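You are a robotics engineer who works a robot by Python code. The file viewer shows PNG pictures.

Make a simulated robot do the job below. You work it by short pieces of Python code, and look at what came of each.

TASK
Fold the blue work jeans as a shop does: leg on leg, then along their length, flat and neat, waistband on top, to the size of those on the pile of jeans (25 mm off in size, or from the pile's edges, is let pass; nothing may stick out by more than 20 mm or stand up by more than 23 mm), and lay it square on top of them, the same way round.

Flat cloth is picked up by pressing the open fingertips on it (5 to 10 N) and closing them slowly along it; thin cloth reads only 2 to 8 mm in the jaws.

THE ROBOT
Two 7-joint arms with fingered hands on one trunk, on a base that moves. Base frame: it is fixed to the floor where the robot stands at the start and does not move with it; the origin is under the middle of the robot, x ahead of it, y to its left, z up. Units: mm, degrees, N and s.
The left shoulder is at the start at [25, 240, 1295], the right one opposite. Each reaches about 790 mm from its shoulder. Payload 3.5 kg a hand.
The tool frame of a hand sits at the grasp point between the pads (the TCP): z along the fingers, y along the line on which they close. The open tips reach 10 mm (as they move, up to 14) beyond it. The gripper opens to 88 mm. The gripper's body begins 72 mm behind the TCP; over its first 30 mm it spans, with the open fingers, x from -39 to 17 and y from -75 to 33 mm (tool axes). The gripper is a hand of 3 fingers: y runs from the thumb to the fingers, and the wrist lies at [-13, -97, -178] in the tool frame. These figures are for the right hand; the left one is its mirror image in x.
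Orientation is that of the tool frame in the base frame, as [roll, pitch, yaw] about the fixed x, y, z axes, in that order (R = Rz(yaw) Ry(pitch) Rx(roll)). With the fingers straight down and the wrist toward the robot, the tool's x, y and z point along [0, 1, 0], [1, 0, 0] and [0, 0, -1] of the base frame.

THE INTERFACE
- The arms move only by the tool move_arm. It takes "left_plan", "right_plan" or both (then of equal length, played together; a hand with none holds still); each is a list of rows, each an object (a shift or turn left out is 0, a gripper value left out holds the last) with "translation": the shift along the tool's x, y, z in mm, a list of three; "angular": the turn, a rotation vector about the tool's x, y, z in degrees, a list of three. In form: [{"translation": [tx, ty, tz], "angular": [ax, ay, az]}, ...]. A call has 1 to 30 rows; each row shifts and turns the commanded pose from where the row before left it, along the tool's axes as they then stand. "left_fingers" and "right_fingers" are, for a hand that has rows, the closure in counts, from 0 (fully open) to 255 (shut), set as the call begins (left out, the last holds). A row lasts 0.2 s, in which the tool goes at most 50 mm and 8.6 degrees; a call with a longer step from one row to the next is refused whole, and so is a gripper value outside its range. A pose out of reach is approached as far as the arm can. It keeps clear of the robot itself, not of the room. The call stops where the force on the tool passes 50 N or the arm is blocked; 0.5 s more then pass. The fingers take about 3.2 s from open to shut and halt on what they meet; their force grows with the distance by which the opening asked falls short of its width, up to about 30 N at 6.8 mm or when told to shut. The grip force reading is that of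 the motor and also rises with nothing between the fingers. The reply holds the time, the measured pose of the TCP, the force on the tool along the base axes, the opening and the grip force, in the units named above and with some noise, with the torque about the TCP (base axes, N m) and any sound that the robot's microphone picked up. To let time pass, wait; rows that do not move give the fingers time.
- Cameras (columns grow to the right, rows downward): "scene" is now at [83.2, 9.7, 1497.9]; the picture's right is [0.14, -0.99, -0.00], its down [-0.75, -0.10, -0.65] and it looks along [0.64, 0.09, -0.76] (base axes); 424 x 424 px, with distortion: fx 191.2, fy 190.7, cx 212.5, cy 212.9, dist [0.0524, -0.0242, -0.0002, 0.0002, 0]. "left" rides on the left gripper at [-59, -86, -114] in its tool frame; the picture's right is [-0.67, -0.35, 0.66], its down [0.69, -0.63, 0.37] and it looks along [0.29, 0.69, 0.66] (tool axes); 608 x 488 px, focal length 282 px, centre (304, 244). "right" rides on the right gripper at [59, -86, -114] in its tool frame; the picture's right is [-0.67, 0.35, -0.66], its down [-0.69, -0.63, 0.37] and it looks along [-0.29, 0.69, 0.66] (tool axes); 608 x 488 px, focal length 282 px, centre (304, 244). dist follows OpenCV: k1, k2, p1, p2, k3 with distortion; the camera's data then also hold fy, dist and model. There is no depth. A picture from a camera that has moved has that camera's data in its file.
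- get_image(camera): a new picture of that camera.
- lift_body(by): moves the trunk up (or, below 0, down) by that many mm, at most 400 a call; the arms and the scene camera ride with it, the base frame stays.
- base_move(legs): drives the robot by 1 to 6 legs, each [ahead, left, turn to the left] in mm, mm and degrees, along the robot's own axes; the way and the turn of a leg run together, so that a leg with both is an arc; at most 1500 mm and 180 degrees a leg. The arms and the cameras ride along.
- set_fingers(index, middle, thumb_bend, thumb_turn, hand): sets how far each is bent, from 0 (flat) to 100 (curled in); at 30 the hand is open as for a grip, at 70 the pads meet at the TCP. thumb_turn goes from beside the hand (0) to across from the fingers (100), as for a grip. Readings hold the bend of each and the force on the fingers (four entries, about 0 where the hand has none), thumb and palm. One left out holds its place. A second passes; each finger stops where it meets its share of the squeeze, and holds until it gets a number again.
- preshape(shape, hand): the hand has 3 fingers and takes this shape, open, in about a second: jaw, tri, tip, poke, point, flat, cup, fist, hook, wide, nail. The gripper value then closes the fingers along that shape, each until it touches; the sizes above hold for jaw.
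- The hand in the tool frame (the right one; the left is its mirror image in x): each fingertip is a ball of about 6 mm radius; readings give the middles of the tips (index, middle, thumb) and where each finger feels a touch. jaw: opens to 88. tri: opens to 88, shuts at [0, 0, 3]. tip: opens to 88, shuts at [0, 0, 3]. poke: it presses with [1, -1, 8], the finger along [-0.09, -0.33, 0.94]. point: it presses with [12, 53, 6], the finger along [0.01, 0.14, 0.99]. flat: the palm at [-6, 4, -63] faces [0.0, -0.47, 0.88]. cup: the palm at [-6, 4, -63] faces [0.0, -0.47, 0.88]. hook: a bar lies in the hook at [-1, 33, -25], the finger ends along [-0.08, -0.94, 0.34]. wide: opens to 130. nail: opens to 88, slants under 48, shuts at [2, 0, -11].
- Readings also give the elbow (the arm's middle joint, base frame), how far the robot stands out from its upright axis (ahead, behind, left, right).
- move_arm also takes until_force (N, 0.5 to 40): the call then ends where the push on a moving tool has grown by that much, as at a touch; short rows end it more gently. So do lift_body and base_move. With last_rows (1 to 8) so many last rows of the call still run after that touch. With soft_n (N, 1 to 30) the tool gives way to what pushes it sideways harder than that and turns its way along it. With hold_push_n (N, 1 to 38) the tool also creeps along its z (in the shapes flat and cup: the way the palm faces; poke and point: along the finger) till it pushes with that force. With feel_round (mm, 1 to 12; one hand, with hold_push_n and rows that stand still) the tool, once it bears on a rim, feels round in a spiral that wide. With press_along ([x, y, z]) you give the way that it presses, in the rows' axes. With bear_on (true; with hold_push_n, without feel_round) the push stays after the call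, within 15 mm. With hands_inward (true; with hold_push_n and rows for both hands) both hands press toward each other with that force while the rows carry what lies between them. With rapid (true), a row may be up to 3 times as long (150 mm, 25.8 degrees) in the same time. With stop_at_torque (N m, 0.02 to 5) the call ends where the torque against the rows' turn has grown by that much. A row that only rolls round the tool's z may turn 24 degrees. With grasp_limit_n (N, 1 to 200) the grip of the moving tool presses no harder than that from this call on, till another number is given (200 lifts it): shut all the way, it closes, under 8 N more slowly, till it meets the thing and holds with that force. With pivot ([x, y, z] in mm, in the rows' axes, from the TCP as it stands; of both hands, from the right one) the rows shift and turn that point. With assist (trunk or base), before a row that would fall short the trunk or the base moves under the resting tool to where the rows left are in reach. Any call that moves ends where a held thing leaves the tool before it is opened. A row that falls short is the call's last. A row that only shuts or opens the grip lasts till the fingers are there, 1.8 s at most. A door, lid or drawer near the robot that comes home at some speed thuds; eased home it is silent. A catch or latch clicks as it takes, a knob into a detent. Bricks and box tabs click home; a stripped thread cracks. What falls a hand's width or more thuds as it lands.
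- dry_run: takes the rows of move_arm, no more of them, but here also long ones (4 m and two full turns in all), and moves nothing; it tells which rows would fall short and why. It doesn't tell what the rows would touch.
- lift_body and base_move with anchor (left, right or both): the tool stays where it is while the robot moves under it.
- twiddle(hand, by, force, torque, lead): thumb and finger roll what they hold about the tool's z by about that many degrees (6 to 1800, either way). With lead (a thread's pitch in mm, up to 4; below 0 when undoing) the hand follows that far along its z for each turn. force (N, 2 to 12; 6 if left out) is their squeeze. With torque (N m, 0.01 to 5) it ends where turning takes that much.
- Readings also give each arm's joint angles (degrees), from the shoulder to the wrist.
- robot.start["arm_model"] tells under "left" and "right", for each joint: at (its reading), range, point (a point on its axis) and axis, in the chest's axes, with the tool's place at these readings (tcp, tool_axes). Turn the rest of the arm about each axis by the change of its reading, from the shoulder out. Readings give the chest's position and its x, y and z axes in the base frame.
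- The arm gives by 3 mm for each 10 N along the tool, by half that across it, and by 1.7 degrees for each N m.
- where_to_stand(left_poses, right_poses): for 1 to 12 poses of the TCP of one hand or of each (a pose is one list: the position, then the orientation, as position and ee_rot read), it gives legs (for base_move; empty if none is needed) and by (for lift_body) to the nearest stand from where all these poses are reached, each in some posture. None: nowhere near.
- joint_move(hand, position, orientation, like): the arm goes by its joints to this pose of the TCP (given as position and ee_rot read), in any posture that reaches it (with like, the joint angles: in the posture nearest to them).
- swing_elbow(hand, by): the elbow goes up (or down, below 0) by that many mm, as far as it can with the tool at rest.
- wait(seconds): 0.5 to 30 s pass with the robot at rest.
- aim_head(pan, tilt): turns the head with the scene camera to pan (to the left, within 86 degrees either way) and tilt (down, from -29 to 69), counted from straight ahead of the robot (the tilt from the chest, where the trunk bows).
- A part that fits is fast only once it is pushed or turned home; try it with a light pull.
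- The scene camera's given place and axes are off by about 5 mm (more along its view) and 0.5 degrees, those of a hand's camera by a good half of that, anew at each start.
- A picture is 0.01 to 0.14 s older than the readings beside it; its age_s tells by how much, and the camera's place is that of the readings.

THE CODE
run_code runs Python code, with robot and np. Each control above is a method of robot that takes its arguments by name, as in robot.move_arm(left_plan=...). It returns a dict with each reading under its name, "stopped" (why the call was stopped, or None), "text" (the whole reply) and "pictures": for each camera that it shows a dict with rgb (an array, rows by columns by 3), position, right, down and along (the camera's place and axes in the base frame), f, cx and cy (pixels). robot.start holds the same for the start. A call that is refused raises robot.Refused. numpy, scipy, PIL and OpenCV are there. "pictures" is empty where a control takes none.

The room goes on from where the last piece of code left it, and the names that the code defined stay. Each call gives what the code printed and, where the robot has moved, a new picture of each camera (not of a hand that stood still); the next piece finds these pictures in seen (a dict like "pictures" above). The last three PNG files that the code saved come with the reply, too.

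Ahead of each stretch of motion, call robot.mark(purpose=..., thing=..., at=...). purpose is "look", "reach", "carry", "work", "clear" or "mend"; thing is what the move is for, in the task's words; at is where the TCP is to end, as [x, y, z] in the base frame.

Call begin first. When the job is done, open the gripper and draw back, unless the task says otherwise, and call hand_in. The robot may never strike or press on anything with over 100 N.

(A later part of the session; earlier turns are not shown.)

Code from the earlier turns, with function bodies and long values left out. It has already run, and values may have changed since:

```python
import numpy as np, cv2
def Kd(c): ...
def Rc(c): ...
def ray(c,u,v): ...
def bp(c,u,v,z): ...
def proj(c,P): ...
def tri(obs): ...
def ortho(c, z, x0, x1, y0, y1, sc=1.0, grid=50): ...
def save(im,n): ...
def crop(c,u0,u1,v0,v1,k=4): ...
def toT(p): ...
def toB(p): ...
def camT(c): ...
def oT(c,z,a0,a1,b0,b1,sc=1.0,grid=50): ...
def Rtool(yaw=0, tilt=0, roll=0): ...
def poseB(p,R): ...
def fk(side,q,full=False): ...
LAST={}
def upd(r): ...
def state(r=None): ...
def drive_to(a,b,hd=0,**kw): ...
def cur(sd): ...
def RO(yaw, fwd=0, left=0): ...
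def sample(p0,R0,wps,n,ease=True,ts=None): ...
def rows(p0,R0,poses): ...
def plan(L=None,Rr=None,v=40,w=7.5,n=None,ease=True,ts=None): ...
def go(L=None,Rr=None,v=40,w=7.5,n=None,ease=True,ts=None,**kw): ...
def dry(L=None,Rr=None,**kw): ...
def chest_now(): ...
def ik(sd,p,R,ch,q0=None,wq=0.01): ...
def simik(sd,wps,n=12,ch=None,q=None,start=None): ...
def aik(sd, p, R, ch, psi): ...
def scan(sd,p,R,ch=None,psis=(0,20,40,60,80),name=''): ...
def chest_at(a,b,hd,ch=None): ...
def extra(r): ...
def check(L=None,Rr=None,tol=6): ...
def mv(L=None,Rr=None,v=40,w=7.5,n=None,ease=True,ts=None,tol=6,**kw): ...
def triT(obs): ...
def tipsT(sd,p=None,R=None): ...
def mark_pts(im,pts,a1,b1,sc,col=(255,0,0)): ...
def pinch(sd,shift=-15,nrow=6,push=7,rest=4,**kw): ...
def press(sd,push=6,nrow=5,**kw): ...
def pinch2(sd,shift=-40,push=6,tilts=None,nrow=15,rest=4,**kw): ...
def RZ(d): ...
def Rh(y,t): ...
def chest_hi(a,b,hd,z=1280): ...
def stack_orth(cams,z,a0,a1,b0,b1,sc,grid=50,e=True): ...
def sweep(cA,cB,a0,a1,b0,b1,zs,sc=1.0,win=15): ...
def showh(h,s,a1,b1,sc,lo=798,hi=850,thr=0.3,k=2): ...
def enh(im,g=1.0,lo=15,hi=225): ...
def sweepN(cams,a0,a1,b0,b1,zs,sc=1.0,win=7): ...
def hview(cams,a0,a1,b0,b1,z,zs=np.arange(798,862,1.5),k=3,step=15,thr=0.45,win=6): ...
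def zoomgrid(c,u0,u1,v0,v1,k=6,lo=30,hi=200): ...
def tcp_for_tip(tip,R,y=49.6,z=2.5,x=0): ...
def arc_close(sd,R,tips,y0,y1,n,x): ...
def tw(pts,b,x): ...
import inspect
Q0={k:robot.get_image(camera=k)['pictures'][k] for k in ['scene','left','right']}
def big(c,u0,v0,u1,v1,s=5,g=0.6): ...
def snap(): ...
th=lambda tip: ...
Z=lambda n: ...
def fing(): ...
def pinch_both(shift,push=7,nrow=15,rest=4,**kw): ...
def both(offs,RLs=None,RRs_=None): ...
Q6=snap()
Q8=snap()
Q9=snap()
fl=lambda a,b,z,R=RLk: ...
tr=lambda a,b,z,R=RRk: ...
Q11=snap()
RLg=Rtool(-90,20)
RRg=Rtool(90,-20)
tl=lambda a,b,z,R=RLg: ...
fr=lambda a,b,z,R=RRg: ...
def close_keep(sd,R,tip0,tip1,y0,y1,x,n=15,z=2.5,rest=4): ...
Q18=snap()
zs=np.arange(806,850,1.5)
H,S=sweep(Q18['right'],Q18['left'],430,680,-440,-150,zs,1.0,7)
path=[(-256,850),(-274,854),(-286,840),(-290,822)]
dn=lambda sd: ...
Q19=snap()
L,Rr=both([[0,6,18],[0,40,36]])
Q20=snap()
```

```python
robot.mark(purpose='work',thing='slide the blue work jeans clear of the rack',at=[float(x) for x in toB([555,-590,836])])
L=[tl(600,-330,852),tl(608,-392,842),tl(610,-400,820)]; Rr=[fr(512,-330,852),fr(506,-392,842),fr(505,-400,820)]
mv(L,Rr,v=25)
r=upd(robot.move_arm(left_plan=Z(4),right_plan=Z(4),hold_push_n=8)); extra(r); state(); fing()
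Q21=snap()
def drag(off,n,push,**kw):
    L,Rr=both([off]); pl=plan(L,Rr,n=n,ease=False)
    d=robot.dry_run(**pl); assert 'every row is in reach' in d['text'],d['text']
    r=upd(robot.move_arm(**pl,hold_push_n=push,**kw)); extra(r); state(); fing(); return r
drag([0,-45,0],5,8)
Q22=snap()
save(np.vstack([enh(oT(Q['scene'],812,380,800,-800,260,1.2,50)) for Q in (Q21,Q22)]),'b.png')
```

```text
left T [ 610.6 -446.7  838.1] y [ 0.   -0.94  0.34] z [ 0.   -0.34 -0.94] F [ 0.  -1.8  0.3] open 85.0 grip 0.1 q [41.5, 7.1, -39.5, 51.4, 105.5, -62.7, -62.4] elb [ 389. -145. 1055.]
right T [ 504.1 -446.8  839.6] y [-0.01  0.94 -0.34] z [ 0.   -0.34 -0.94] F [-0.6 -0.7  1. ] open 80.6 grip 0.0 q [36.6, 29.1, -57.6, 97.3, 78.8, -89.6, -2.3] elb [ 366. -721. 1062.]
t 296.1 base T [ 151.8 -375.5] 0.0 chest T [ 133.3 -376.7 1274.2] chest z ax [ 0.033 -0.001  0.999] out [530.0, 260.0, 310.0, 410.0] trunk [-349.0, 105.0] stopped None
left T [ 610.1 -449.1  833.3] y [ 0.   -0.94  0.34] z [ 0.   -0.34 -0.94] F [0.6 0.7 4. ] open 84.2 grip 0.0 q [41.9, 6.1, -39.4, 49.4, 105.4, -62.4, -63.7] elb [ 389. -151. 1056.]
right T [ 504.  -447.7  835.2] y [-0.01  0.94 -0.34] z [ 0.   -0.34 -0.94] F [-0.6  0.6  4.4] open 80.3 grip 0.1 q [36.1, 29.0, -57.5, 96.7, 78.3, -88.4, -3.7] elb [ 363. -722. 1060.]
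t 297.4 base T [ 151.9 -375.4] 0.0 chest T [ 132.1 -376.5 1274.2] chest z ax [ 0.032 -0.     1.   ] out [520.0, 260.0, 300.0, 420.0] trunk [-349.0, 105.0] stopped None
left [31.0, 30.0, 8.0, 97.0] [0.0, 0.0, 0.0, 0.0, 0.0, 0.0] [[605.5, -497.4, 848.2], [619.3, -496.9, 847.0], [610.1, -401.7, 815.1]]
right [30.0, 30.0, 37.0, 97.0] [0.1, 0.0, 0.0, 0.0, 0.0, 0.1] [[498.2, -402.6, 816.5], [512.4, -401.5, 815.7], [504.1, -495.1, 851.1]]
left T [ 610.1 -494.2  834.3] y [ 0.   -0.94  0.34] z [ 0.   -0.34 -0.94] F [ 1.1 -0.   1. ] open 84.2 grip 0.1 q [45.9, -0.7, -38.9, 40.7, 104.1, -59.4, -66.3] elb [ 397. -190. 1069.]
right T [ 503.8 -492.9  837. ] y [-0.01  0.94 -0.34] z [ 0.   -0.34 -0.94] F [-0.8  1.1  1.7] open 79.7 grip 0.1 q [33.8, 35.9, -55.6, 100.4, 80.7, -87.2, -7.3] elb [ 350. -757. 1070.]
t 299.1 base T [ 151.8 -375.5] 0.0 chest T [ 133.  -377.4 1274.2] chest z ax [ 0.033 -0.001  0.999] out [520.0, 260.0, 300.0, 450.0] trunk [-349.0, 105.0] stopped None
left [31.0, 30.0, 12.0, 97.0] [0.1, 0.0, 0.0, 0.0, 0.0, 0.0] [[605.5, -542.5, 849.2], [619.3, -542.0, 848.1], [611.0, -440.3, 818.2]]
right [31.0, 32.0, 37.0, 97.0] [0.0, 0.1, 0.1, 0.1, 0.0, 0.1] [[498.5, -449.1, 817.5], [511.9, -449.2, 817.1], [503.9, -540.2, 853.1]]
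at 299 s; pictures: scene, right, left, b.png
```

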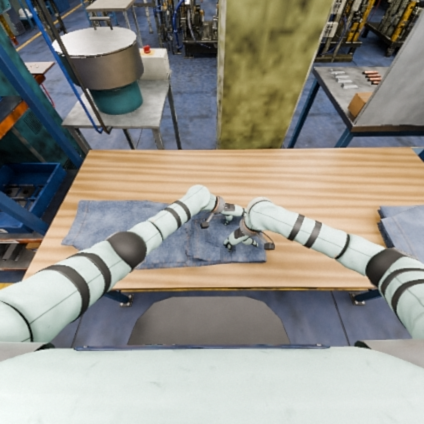

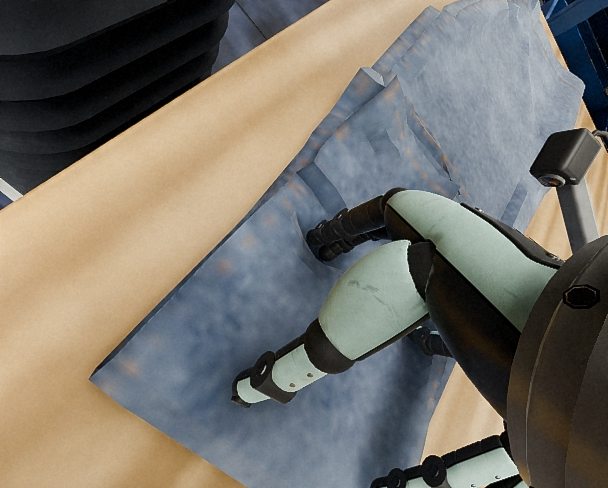

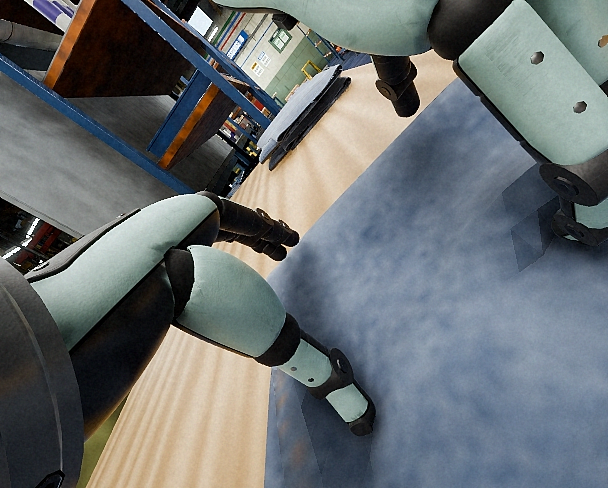

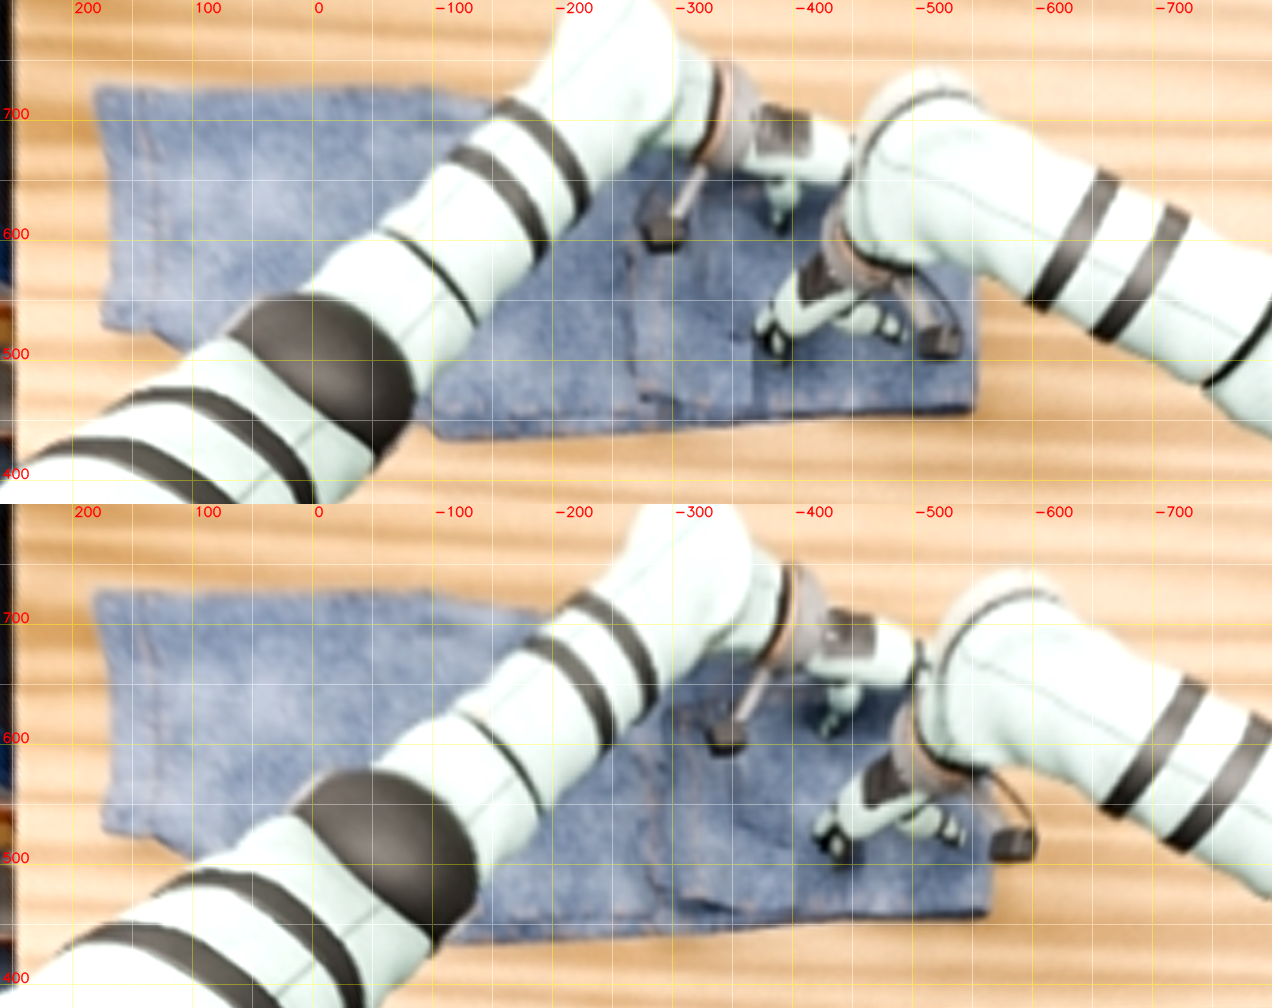

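```python
A=zoomgrid(Q11['scene']['rgb'],0,60,150,300,5) if False else None
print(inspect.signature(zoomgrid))
save(np.hstack([big(Q9['scene'],0,0,200,330,3,0.8),big(Q6['scene'],0,0,200,330,3,0.8),big(Q0['scene'],0,0,200,330,3,0.8)]),'a.png')
save(np.hstack([big(Q11['right'],280,20,608,260,3,0.7),big(Q8['right'],280,0,608,240,3,0.7)]),'b.png')
```

```text
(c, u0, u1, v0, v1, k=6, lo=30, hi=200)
at 299 s; pictures: a.png, b.png
```

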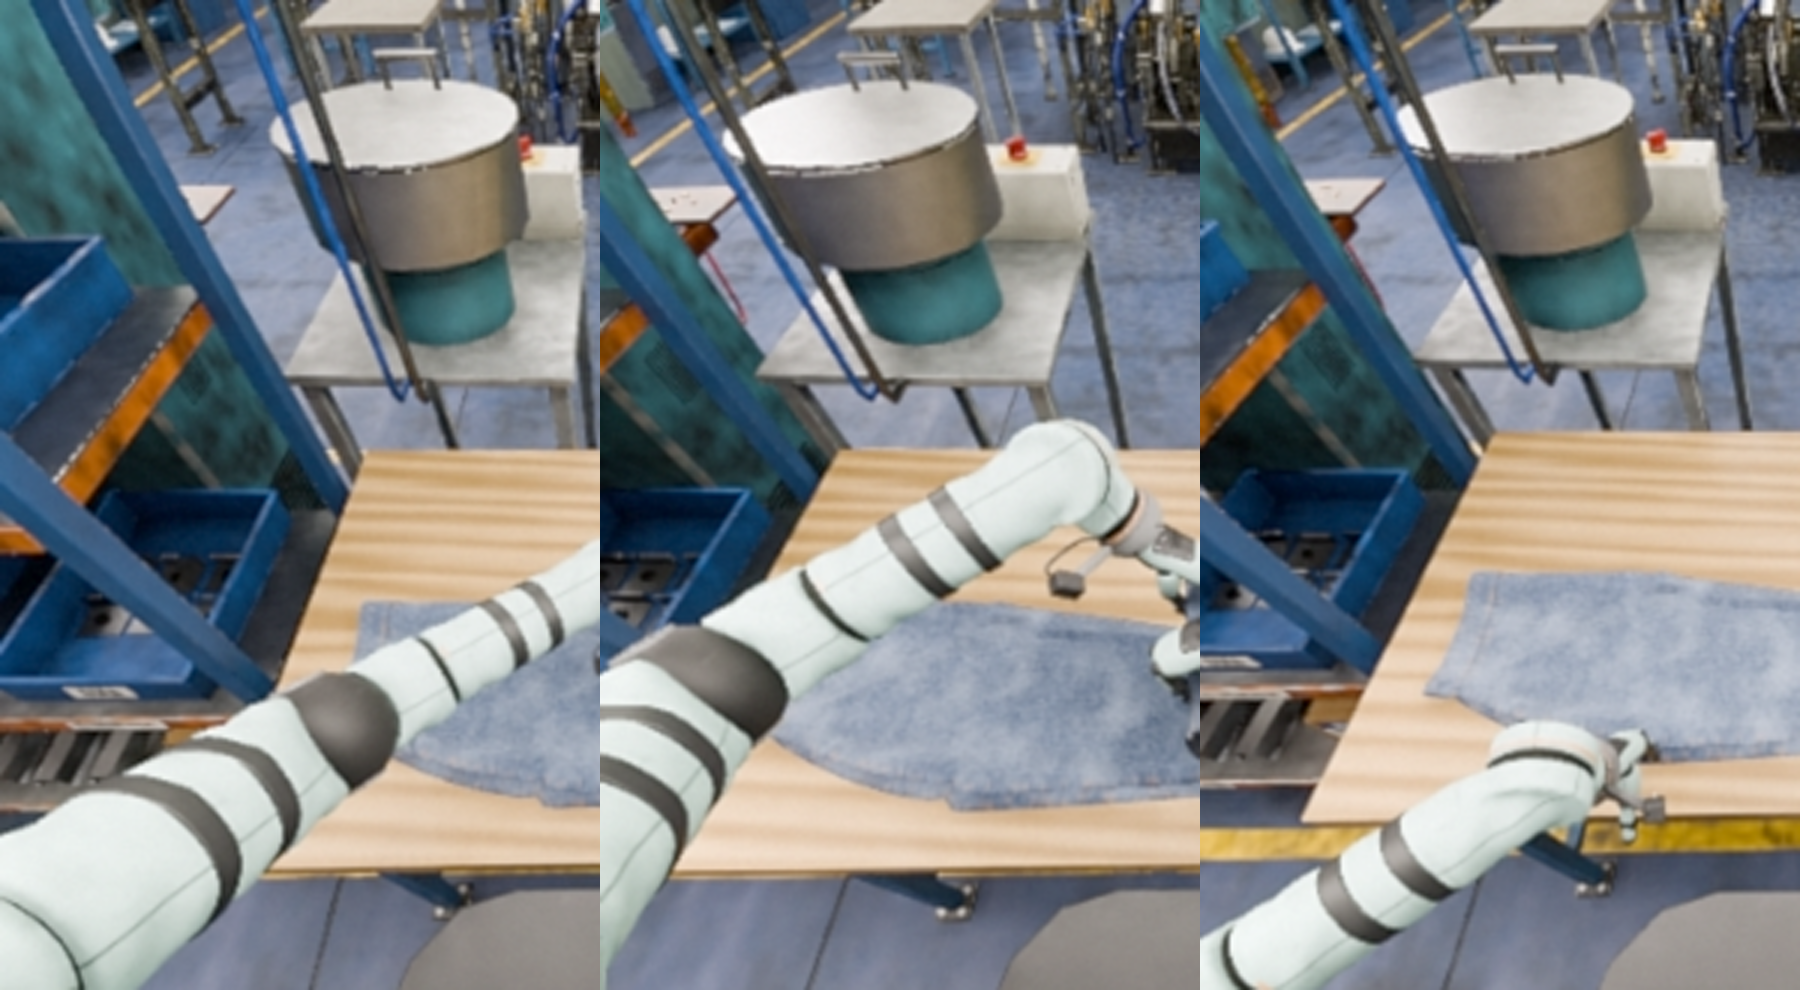

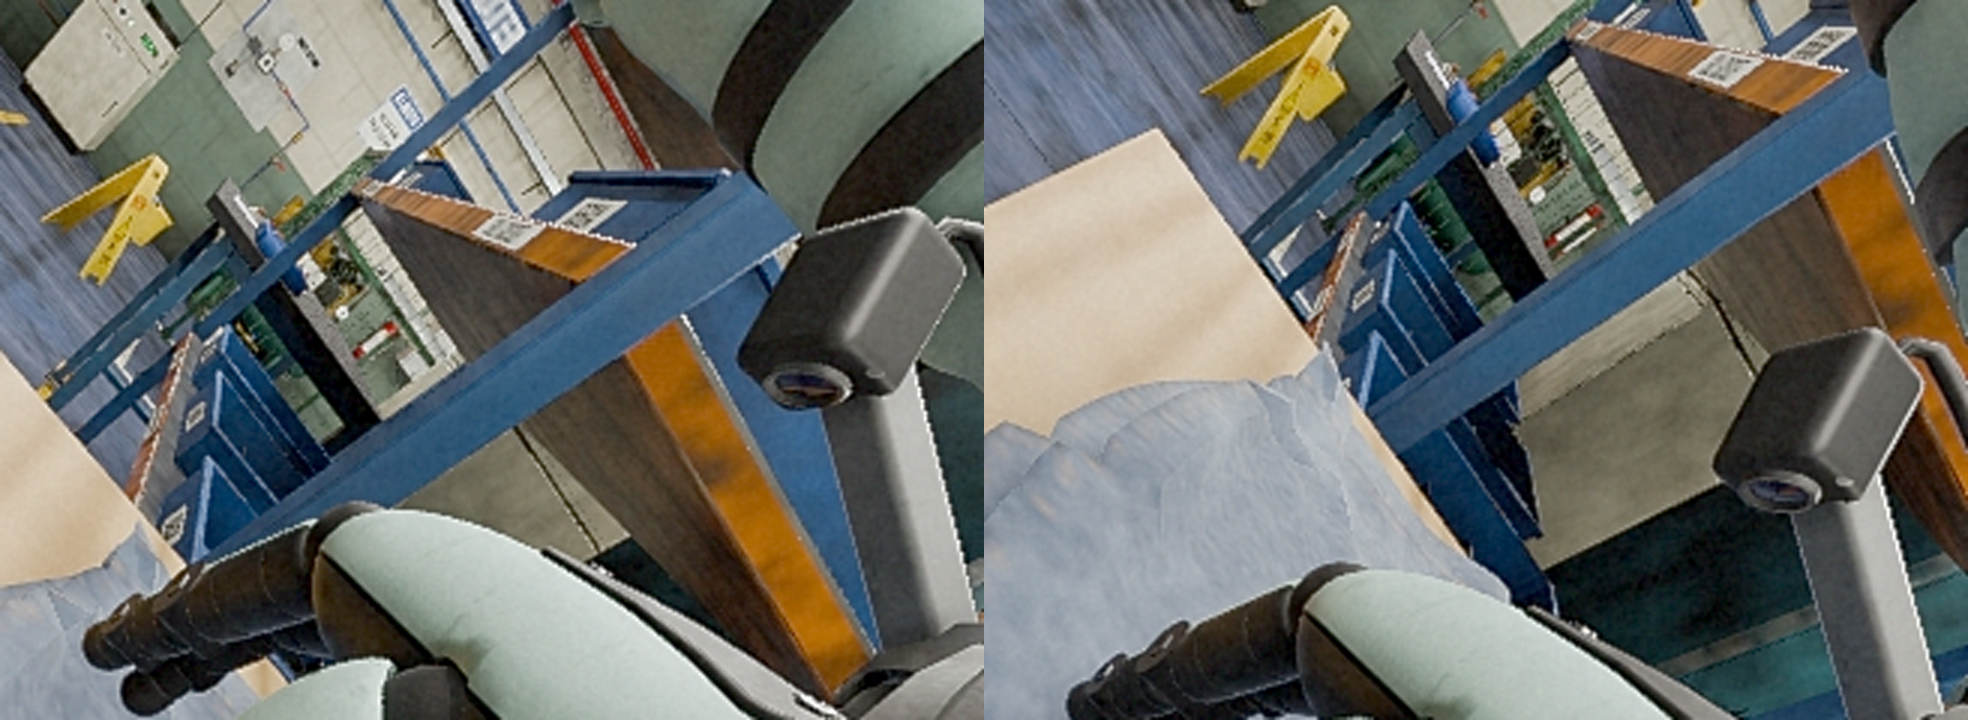

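```python
def hl(c,u,v):
    c=camT(c); r=ray(c,u,v); return np.array(c['position'][:2]),r[:2]/np.linalg.norm(r[:2])
def isect(ls):
    A=np.array([[-d[1],d[0]] for o,d in ls]); b=np.array([-d[1]*o[0]+d[0]*o[1] for o,d in ls]); x=np.linalg.lstsq(A,b,rcond=None)[0]; return np.round(x),np.round(A@x-b,1)
# near-right edge of the post (between the front face and the right face)
print(isect([hl(Q9['scene'],100/3,575/3),hl(Q11['right'],280+640/3,20+268/3),hl(Q8['right'],280+(1600-984)/3,280/3)]))
# far-right edge
print(isect([hl(Q9['scene'],100/3,530/3),hl(Q11['right'],280+690/3,20+312/3),hl(Q8['right'],280+(1600-984)/3,322/3)]))
# upper shelf: right beam's near lower corner
print(triT([(Q11['right'],280+625/3,20+352/3),(Q9['scene'],80/3,505/3)]))
print(triT([(Q11['right'],280+680/3,20+315/3),(Q9['scene'],57/3,482/3)]))
print(np.round(toT(bp(Q9['scene'],455/3,905/3,0))))
```

```text
(array([657., 394.]), array([ 0.5, -3.1,  2.6]))
(array([680., 366.]), array([-0.8,  3.5, -2.8]))
(array([ 673.6,  348.9, 1047.2]), [array([-0.8, -0.5]), array([ 0.3, -0.4])])
(array([ 673.2,  347.1, 1077.1]), [array([-0.6, -0.3]), array([ 0.2, -0.3])])
[453. 215.   0.]
at 299 s; pictures: none, as the robot has not moved
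```

```python
for zc in (1274,1200,1160):
    ch=chest_hi(140,-10,0,zc); print('--- chest',zc)
    scan('left',[690,143,812],RO(-90,5,-4),ch,psis=(20,40))
    scan('right',[580,140,812],RO(90,0,-4),ch,psis=(30,50))
    scan('left',[690,90,812],RO(-90,5,-12),ch,psis=(20,40))
    scan('right',[580,90,812],RO(90,0,-12),ch,psis=(30,50))
```

```text
--- chest 1274
 left [690, 143, 812]
   psi 20 None
   psi 40 None
 right [580, 140, 812]
   psi 30 None
   psi 50 None
 left [690, 90, 812]
   psi 20 None
   psi 40 None
 right [580, 90, 812]
   psi 30 (array([ 50, -11, -34,  38,  63, -76, -34]), 12, array([ 379, -138, 1097]))
   psi 50 (array([ 54,  -7, -49,  38,  76, -70, -31]), 16, array([ 391, -147, 1107]))
--- chest 1200
 left [690, 143, 812]
   psi 20 (array([  44,   16,   -3,   59,   90, -103,  -52]), 38, array([401, 276, 995]))
   psi 40 (array([ 45,  25, -20,  59, 101, -91, -53]), 47, array([ 406,  308, 1012]))
 right [580, 140, 812]
   psi 30 (array([ 52,  -7, -38,  59,  70, -83, -19]), 15, array([ 397, -155, 1009]))
   psi 50 (array([ 58,   0, -52,  59,  80, -73, -16]), 22, array([ 421, -173, 1031]))
 left [690, 90, 812]
   psi 20 (array([ 44,  13,  -6,  56,  94, -96, -56]), 35, array([403, 260, 995]))
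   psi 40 (array([ 46,  21, -23,  56, 106, -84, -58]), 44, array([ 411,  289, 1010]))
 right [580, 90, 812]
   psi 30 (array([ 49,  -3, -38,  66,  70, -95, -11]), 19, array([ 396, -178,  998]))
   psi 50 (array([ 57,   4, -52,  67,  80, -85,  -8]), 27, array([ 423, -200, 1024]))
--- chest 1160
 left [690, 143, 812]
   psi 20 (array([  44,   17,   -2,   70,   95, -111,  -41]), 40, array([404, 285, 948]))
   psi 40 (array([ 46,  28, -19,  70, 103, -97, -43]), 51, array([409, 326, 970]))
 right [580, 140, 812]
   psi 30 (array([ 54,  -5, -38,  69,  73, -91,  -9]), 18, array([ 411, -165,  966]))
   psi 50 (array([ 61,   3, -52,  69,  82, -80,  -6]), 26, array([ 439, -187,  994]))
 left [690, 90, 812]
   psi 20 (array([  44,   15,   -5,   68,   97, -102,  -45]), 37, array([404, 271, 945]))
   psi 40 (array([ 46,  25, -22,  68, 106, -88, -47]), 48, array([413, 309, 966]))
 right [580, 90, 812]
   psi 30 (array([  52,   -1,  -37,   75,   75, -104,   -2]), 21, array([ 410, -185,  958]))
   psi 50 (array([ 60,   7, -51,  76,  83, -92,   1]), 30, array([ 440, -211,  989]))
at 299 s; pictures: none, as the robot has not moved
```

```python
robot.mark(purpose='reach',thing='waistband of the blue work jeans',at=[float(x) for x in toB([635,140,812])])
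RLw=RO(-90,5,-5); RRw=RO(90,0,-5)
L=[(cur('left')[0]+[0,4,35],RLg),(np.array([700,-285,975]),RLw)]
Rr=[(cur('right')[0]+[0,4,35],RRg),(np.array([592,-285,975]),RRw)]
mv(L,Rr,v=35,left_fingers=0,right_fingers=0)
r=upd(robot.lift_body(by=-90)); extra(r); state()
Q23=snap()
save(enh(oT(Q23['scene'],812,380,800,-800,260,1.2,50)),'b.png')
save(np.hstack([enh(Q23['left']['rgb']),enh(Q23['right']['rgb'])]),'a.png')
```

```text
left T [ 700.7 -284.   974.4] y [-0.   -1.    0.09] z [ 0.08 -0.09 -0.99] F [0.6 0.4 0.9] open 86.1 grip 0.1 q [53.9, 30.0, -38.1, 64.8, 112.1, -83.4, -41.7] elb [ 437.  -45. 1139.]
right T [ 592.1 -284.4  974. ] y [ 0.01  1.   -0.09] z [ 0.01 -0.09 -1.  ] F [ 0.2 -0.7 -0.8] open 80.8 grip 0.0 q [58.4, 11.1, -50.0, 76.5, 90.9, -86.4, -3.9] elb [ 445. -605. 1126.]
t 303.0 base T [ 151.9 -375.4] 0.0 chest T [ 134.3 -375.3 1274.6] chest z ax [0.034 0.001 0.999] out [600.0, 260.0, 410.0, 310.0] trunk [-349.0, 105.0] stopped None
left T [ 699.8 -283.7  885.8] y [-0.   -1.    0.09] z [ 0.09 -0.09 -0.99] F [ 0.9 -0.4 -1. ] open 86.1 grip 0.1 q [53.7, 33.5, -35.9, 74.6, 110.0, -84.2, -35.8] elb [ 446.  -29. 1033.]
right T [ 592.2 -285.2  884.7] y [ 0.01  1.   -0.09] z [-0.   -0.09 -1.  ] F [ 0.  -0.9 -0.7] open 80.8 grip 0.0 q [66.4, 17.9, -58.5, 83.6, 93.9, -79.5, 1.4] elb [ 479. -626. 1052.]
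t 304.7 base T [ 152.  -375.4] 0.0 chest T [ 156.2 -375.4 1182.5] chest z ax [0.106 0.    0.994] out [600.0, 260.0, 430.0, 320.0] trunk [-259.0, 195.0] stopped None
at 305 s; pictures: scene, right, left, b.png, a.png
```

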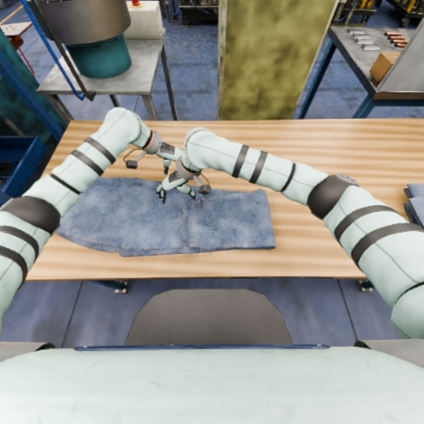

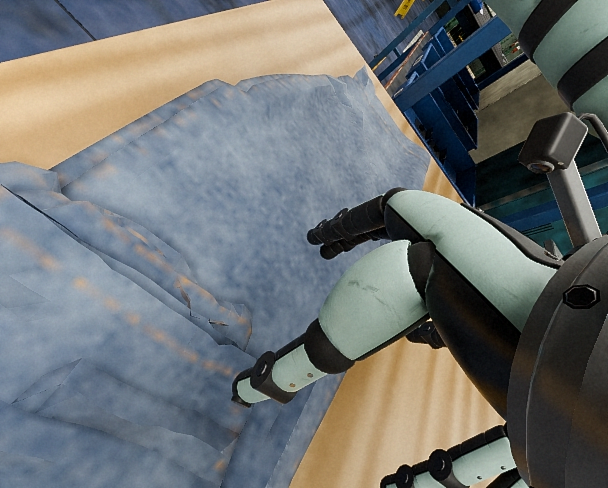

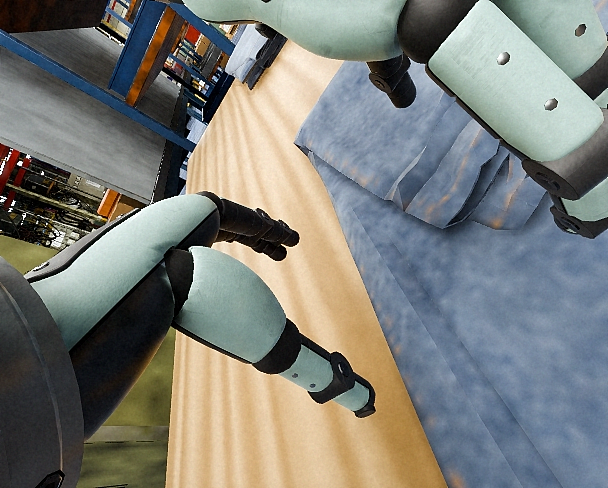

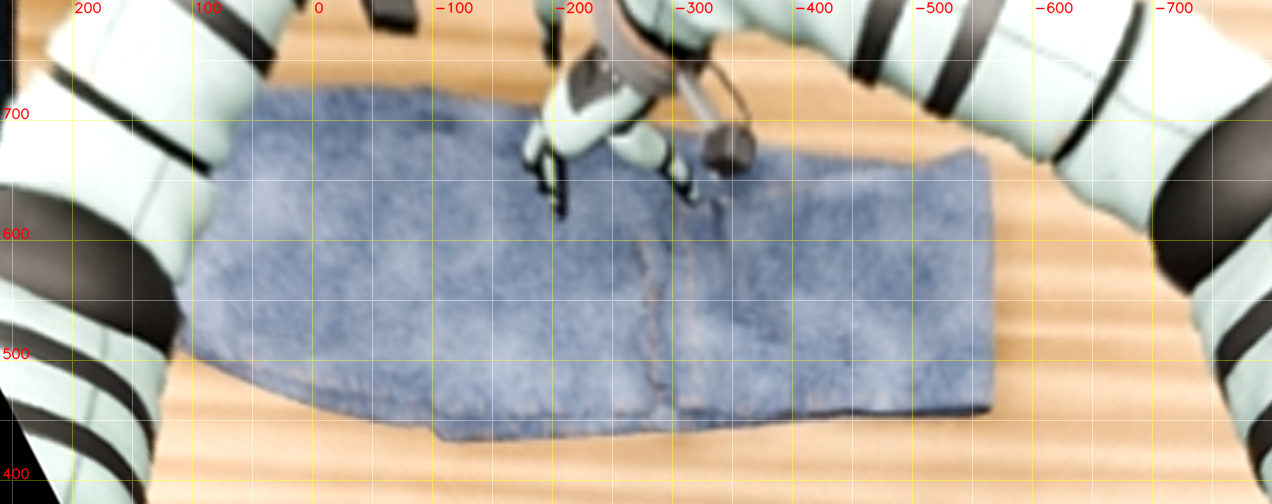

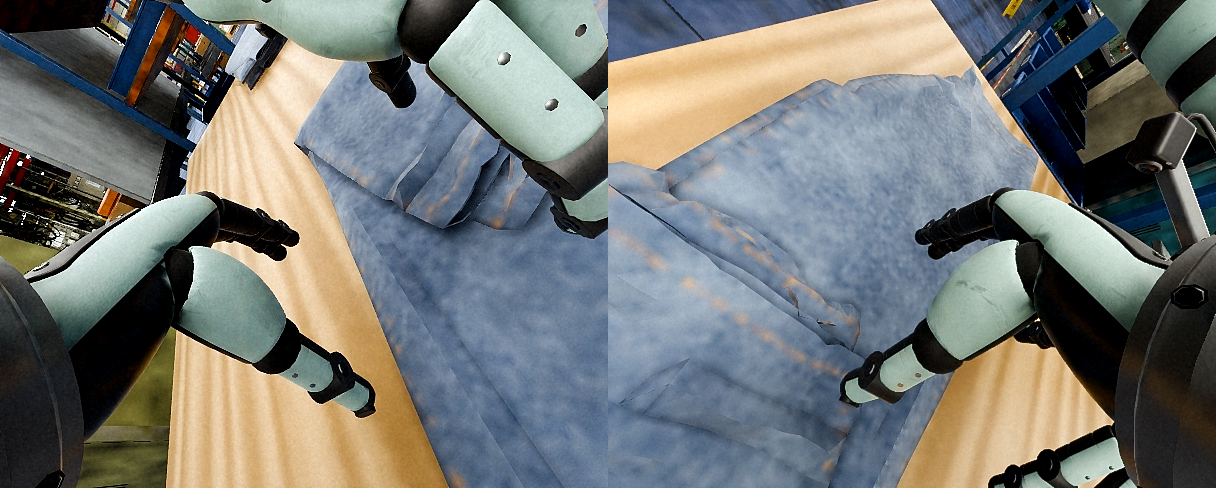

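```python
r=drive_to(138,-5,0); extra(r); state()
Q24=snap()
save(np.hstack([enh(Q24['left']['rgb']),enh(Q24['right']['rgb'])]),'a.png')
for z in (803,815):
    save(np.hstack([enh(oT(Q24[k],z,490,770,0,250,3,20)) for k in ('right','left')]),'z%d.png'%z)
```

```text
left T [687.1  78.4 883.6] y [-0.   -1.    0.09] z [ 0.08 -0.09 -0.99] F [ 1.5 -0.3 -0.5] open 86.1 grip 0.1 q [53.7, 33.3, -35.9, 74.1, 110.0, -84.2, -36.2] elb [ 432.  332. 1032.]
right T [579.5  77.5 883.8] y [ 0.    1.   -0.09] z [ 0.   -0.09 -1.  ] F [-0.3 -1.3 -0.7] open 80.8 grip 0.0 q [66.2, 17.7, -58.5, 83.5, 93.4, -79.3, 1.2] elb [ 467. -265. 1051.]
t 309.6 base T [141.5 -17.3] 0.1 chest T [ 143.3  -14.2 1182.6] chest z ax [0.106 0.002 0.994] out [600.0, 260.0, 430.0, 320.0] trunk [-259.0, 196.0] stopped None
at 310 s; pictures: scene, right, left, a.png, z803.png, z815.png
```

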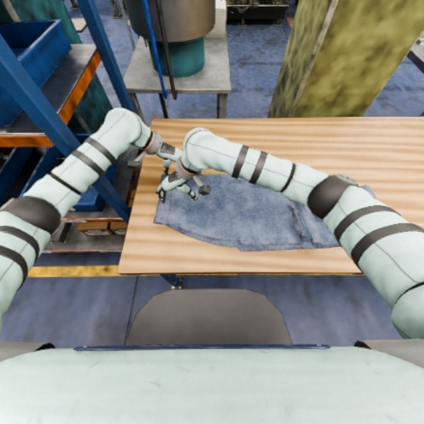

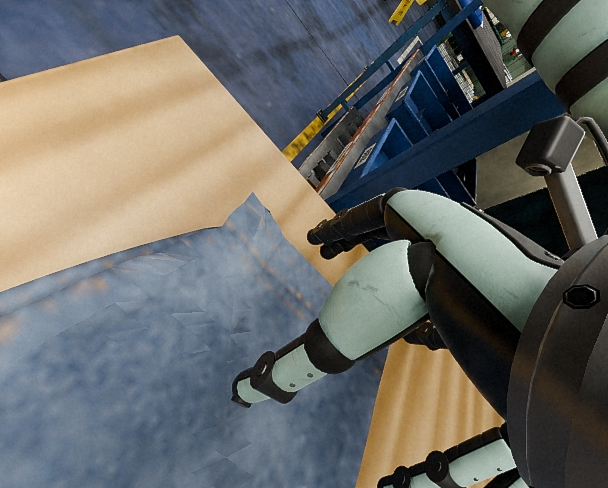

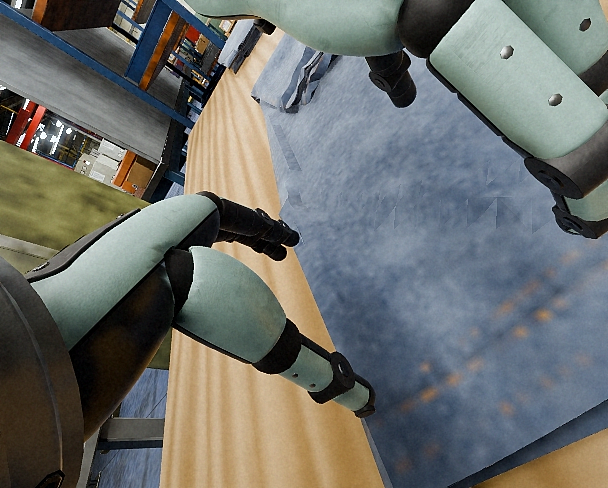

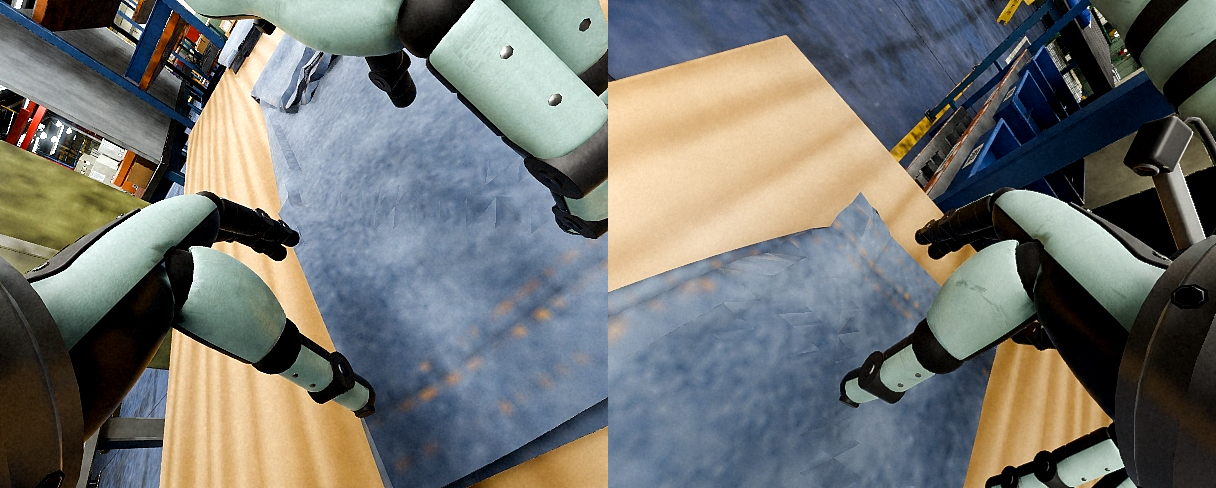

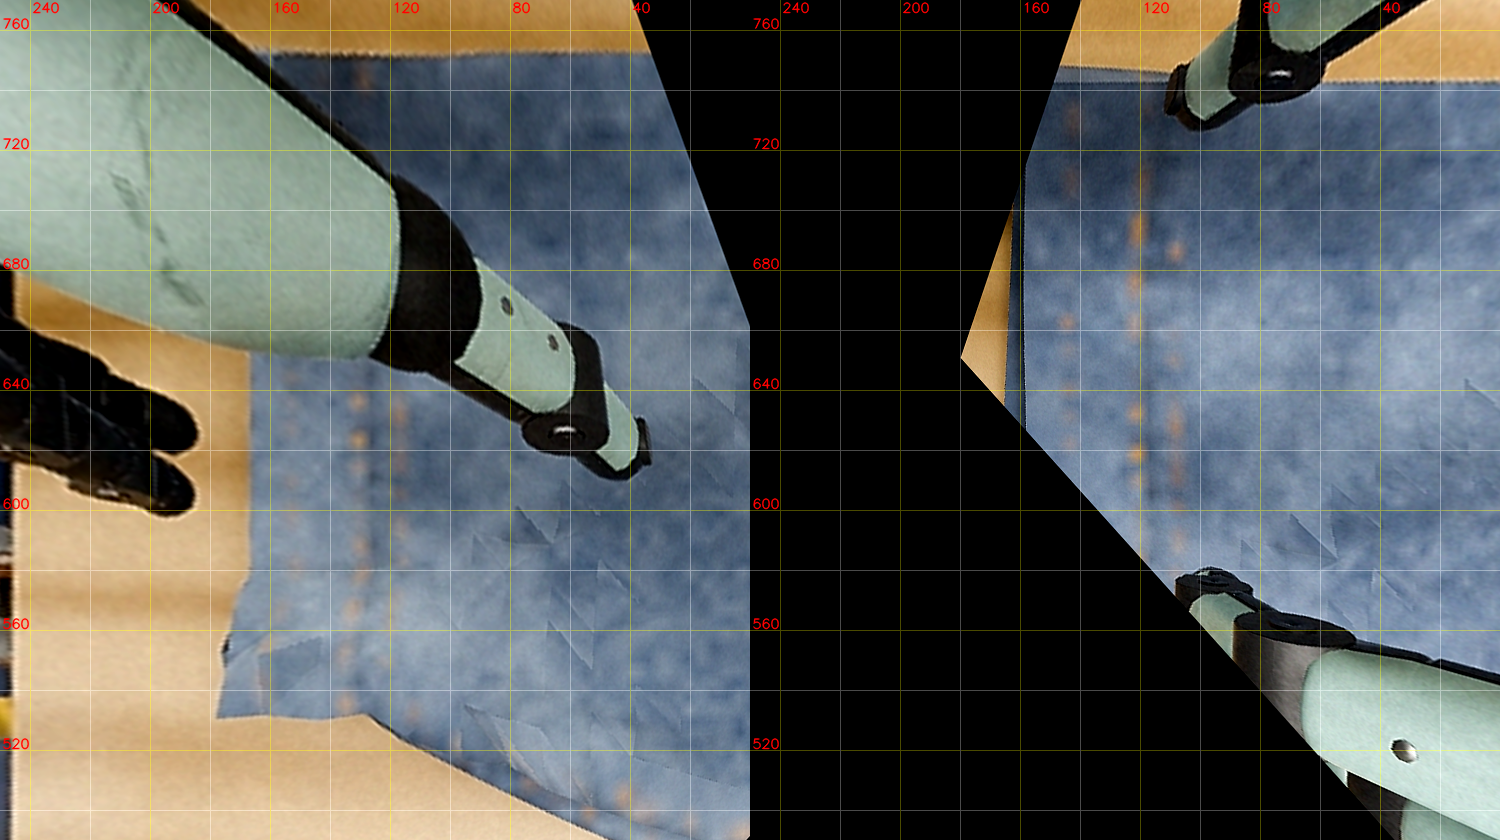

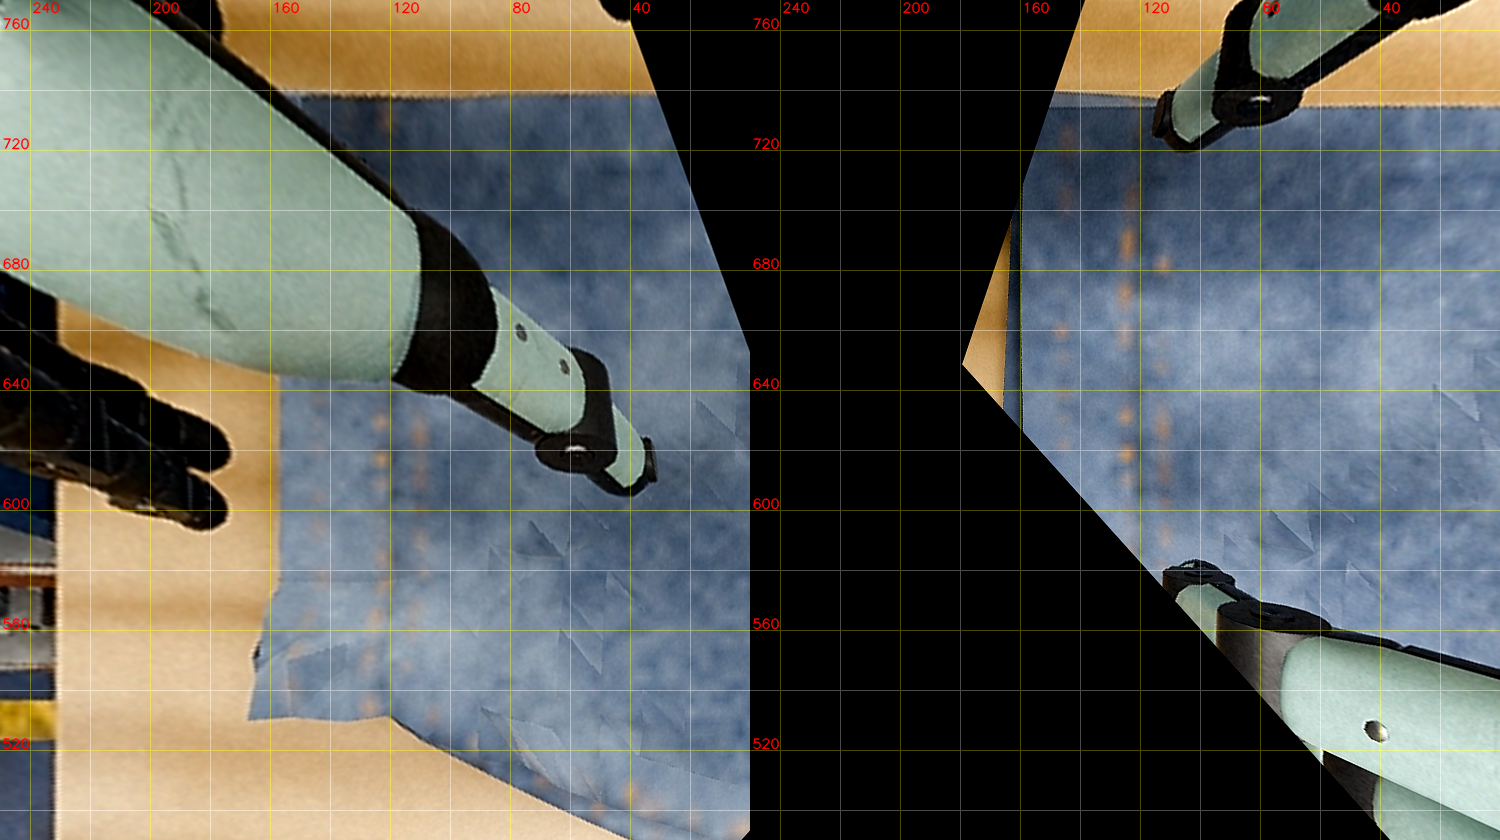

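```python
def jaw_pose(sd,a,b_in,z_out,gap,tilt,fwd=0):
    # opposed hands, outer tips on the left (+b); gap = distance of the ball centres
    R=RO(-90 if sd=='left' else 90,fwd,-tilt)
    out=np.array([a,b_in+gap*np.cos(np.radians(tilt)),z_out])
    if sd=='left': p=tcp_for_tip(out,R,y=-gap/2,z=1.4+(100-gap)*0.02,x=0.3)
    else: p=tcp_for_tip(out,R,y=gap/2,z=2.9,x=-2)
    return p,R
PL=jaw_pose('left',688,96,807.2,100,5,5); PR=jaw_pose('right',580,96,807.2,100,5)
print(PL[0],PR[0])
L=[(PL[0]+[0,-8,30],PL[1]),PL]; Rr=[(PR[0]+[0,-8,30],PR[1]),PR]
simik('left',L,2); simik('right',Rr,2)
mv(L,Rr,v=16); fing()
Q25=snap()
save(np.hstack([enh(Q25['left']['rgb']),enh(Q25['right']['rgb'])]),'a.png')
```

```text
[687.57912355 145.92900979 812.92110534] [578.         146.06248656 814.44675176]
left [688. 127. 858.] [ 50.  36. -33.  71. 112. -85. -44.] 0.4 [ 420.  351. 1023.]
left [688. 146. 813.] [ 47.  34. -32.  64. 111. -84. -53.] 0.5 [ 412.  346. 1008.]
right [578. 127. 859.] [ 67.   8. -60.  72.  90. -75.  -3.] 0.7 [ 463. -212. 1045.]
right [578. 146. 814.] [ 65.   2. -61.  61.  87. -69. -10.] 0.8 [ 449. -184. 1030.]
   !! the left forearm leant on something, up to 61 N
   !! stopped in row 8 (left hand): the arm was blocked (forearm on something outside); the commanded pose is now the measured one
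left T [679.8 123.9 832.9] y [-0.01 -0.99  0.1 ] z [ 0.09 -0.1  -0.99] F [ 1.8 -0.9  0.2] open 86.1 grip 0.0 q [47.5, 34.6, -33.2, 70.4, 111.3, -83.5, -47.2] elb [ 410.  347. 1011.]
right T [578.2 140.7 837.3] y [-0.    1.   -0.08] z [ 0.   -0.08 -1.  ] F [-0.5 -1.2  1. ] open 80.8 grip 0.0 q [66.5, 4.5, -60.3, 66.0, 87.8, -72.3, -6.1] elb [ 455. -196. 1037.]
t 314.5 base T [141.8 -17. ] 0.2 chest T [ 143.5  -14.8 1182. ] chest z ax [0.107 0.001 0.994] out [600.0, 260.0, 440.0, 310.0] trunk [-258.0, 196.0] stopped stopped in row 8 (left hand): the arm was blocked (forearm on something outside); the commanded pose is now the measured one
   OFF left 30.8 1.0
   OFF right 23.5 0.2
-72.3, -6.1]
right_elbow: [484.0, -106.0, 1037.0]
left joints allow a turn about the tool's z of: [80.0, -80.0]
right joints allow a turn about the tool's z of: [90.0, -40.0]
the left forearm leant on something, up to 61 N
trunk travel left (down, up): [-258.0, 196.0]
robot x, y, heading: [142.4, 10.4, 11.2]
stands out: [600.0, 260.0, 440.0, 310.0]
chest position: [143.7, 12.9, 1182.0]
chest axes: [[0.9761, 0.1892, -0.1066], [-0.1904, 0.9817, -0.0009], [0.1044, 0.0212, 0.9943]]
head pan, tilt: [0.1, 55.0]
hardest press of base, trunk or arm so far: 59 N
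stops so far: 2
stopped in row 8 (left hand): the arm was blocked (forearm on something outside); the commanded pose is now the measured one
Traceback (most recent call last):
  File "code124", line 12, in <module>
    mv(L,Rr,v=16); fing()
    ~~^^^^^^^^^^^
  File "code17", line 17, in mv
    if 'until_force' not in kw and (not check(L,Rr,tol) or r['stopped']): print(r['text'][-700:]); raise Exception('move ended off')
                                                                                                   ^^^^^^^^^^^^^^^^^^^^^^^^^^^^^^^^^
Exception: move ended off
at 315 s; hardest press of base, trunk or arm so far: 59 N; pictures: scene, right, left
```

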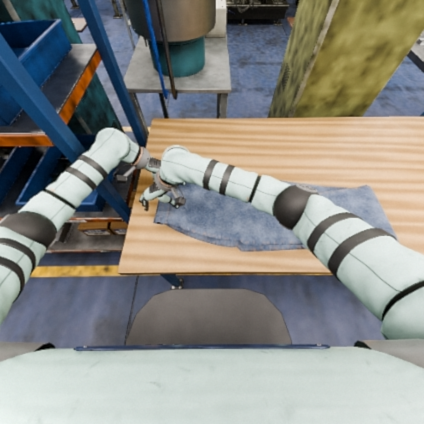

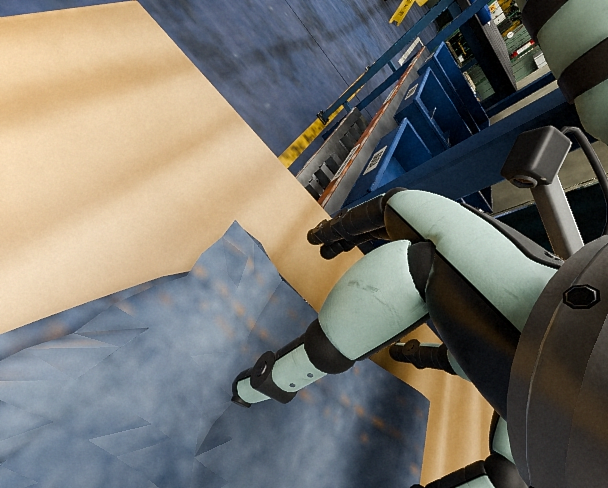

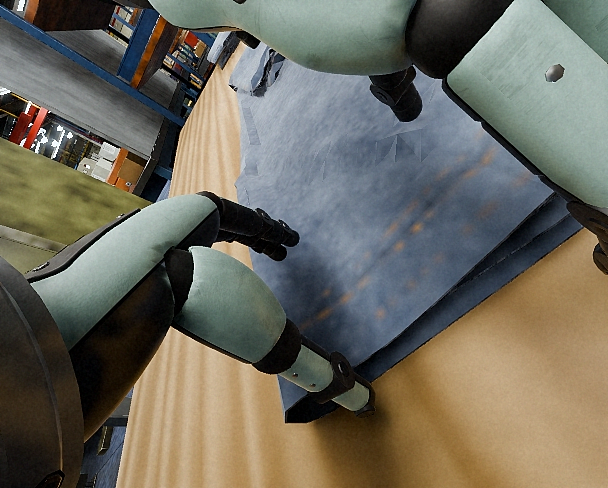

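```python
Q25=snap()
save(np.hstack([big(Q24['scene'],0,40,220,260,4,0.8),big(Q25['scene'],0,40,220,260,4,0.8)]),'a.png')
def armpts(sd,q=None,ch=None):
    cp,cR=ch or chest_now(); q=LAST[sd+'_joint angles'] if q is None else q
    P,Q,pts,axs=fk(sd,q,True); return [cp+cR@p for p in pts],[cR@a for a in axs]
pts,axs=armpts('left')
for p,a in zip(pts,axs): print(np.round(p),np.round(a,2), np.round(proj(camT(Q25['scene']),np.array([p]))))
print(np.round(proj(camT(Q25['scene']),np.array([[635,347,1000.],[675,347,1000],[635,390,1000]]))))
# post from all views so far
for nm,Q in (('Q25',Q25),):
    save(big(Q['right'],300,0,608,240,4,0.6),'b.png')
```

```text
[ 182.  159. 1179.] [-0.03 -0.96 -0.29] [[-10000. -10000.]]
[ 197.  225. 1183.] [ 0.75 -0.22  0.63] [[-10000. -10000.]]
[ 255.  268. 1129.] [-0.64 -0.47  0.6 ] [[-47. 320.]]
[ 412.  349. 1010.] [-0.27 -0.59 -0.76] [[ 28. 232.]]
[504. 327. 995.] [-0.89  0.45 -0.04] [[ 63. 197.]]
[ 677.  239. 1003.] [-0.66 -0.12  0.74] [[118. 142.]]
[681. 202. 963.] [-0.06  0.68  0.73] [[138. 153.]]
[[ 72. 154.]
 [ 77. 143.]
 [ 55. 154.]]
at 317 s; hardest press of base, trunk or arm so far: 59 N; pictures: a.png, b.png
```

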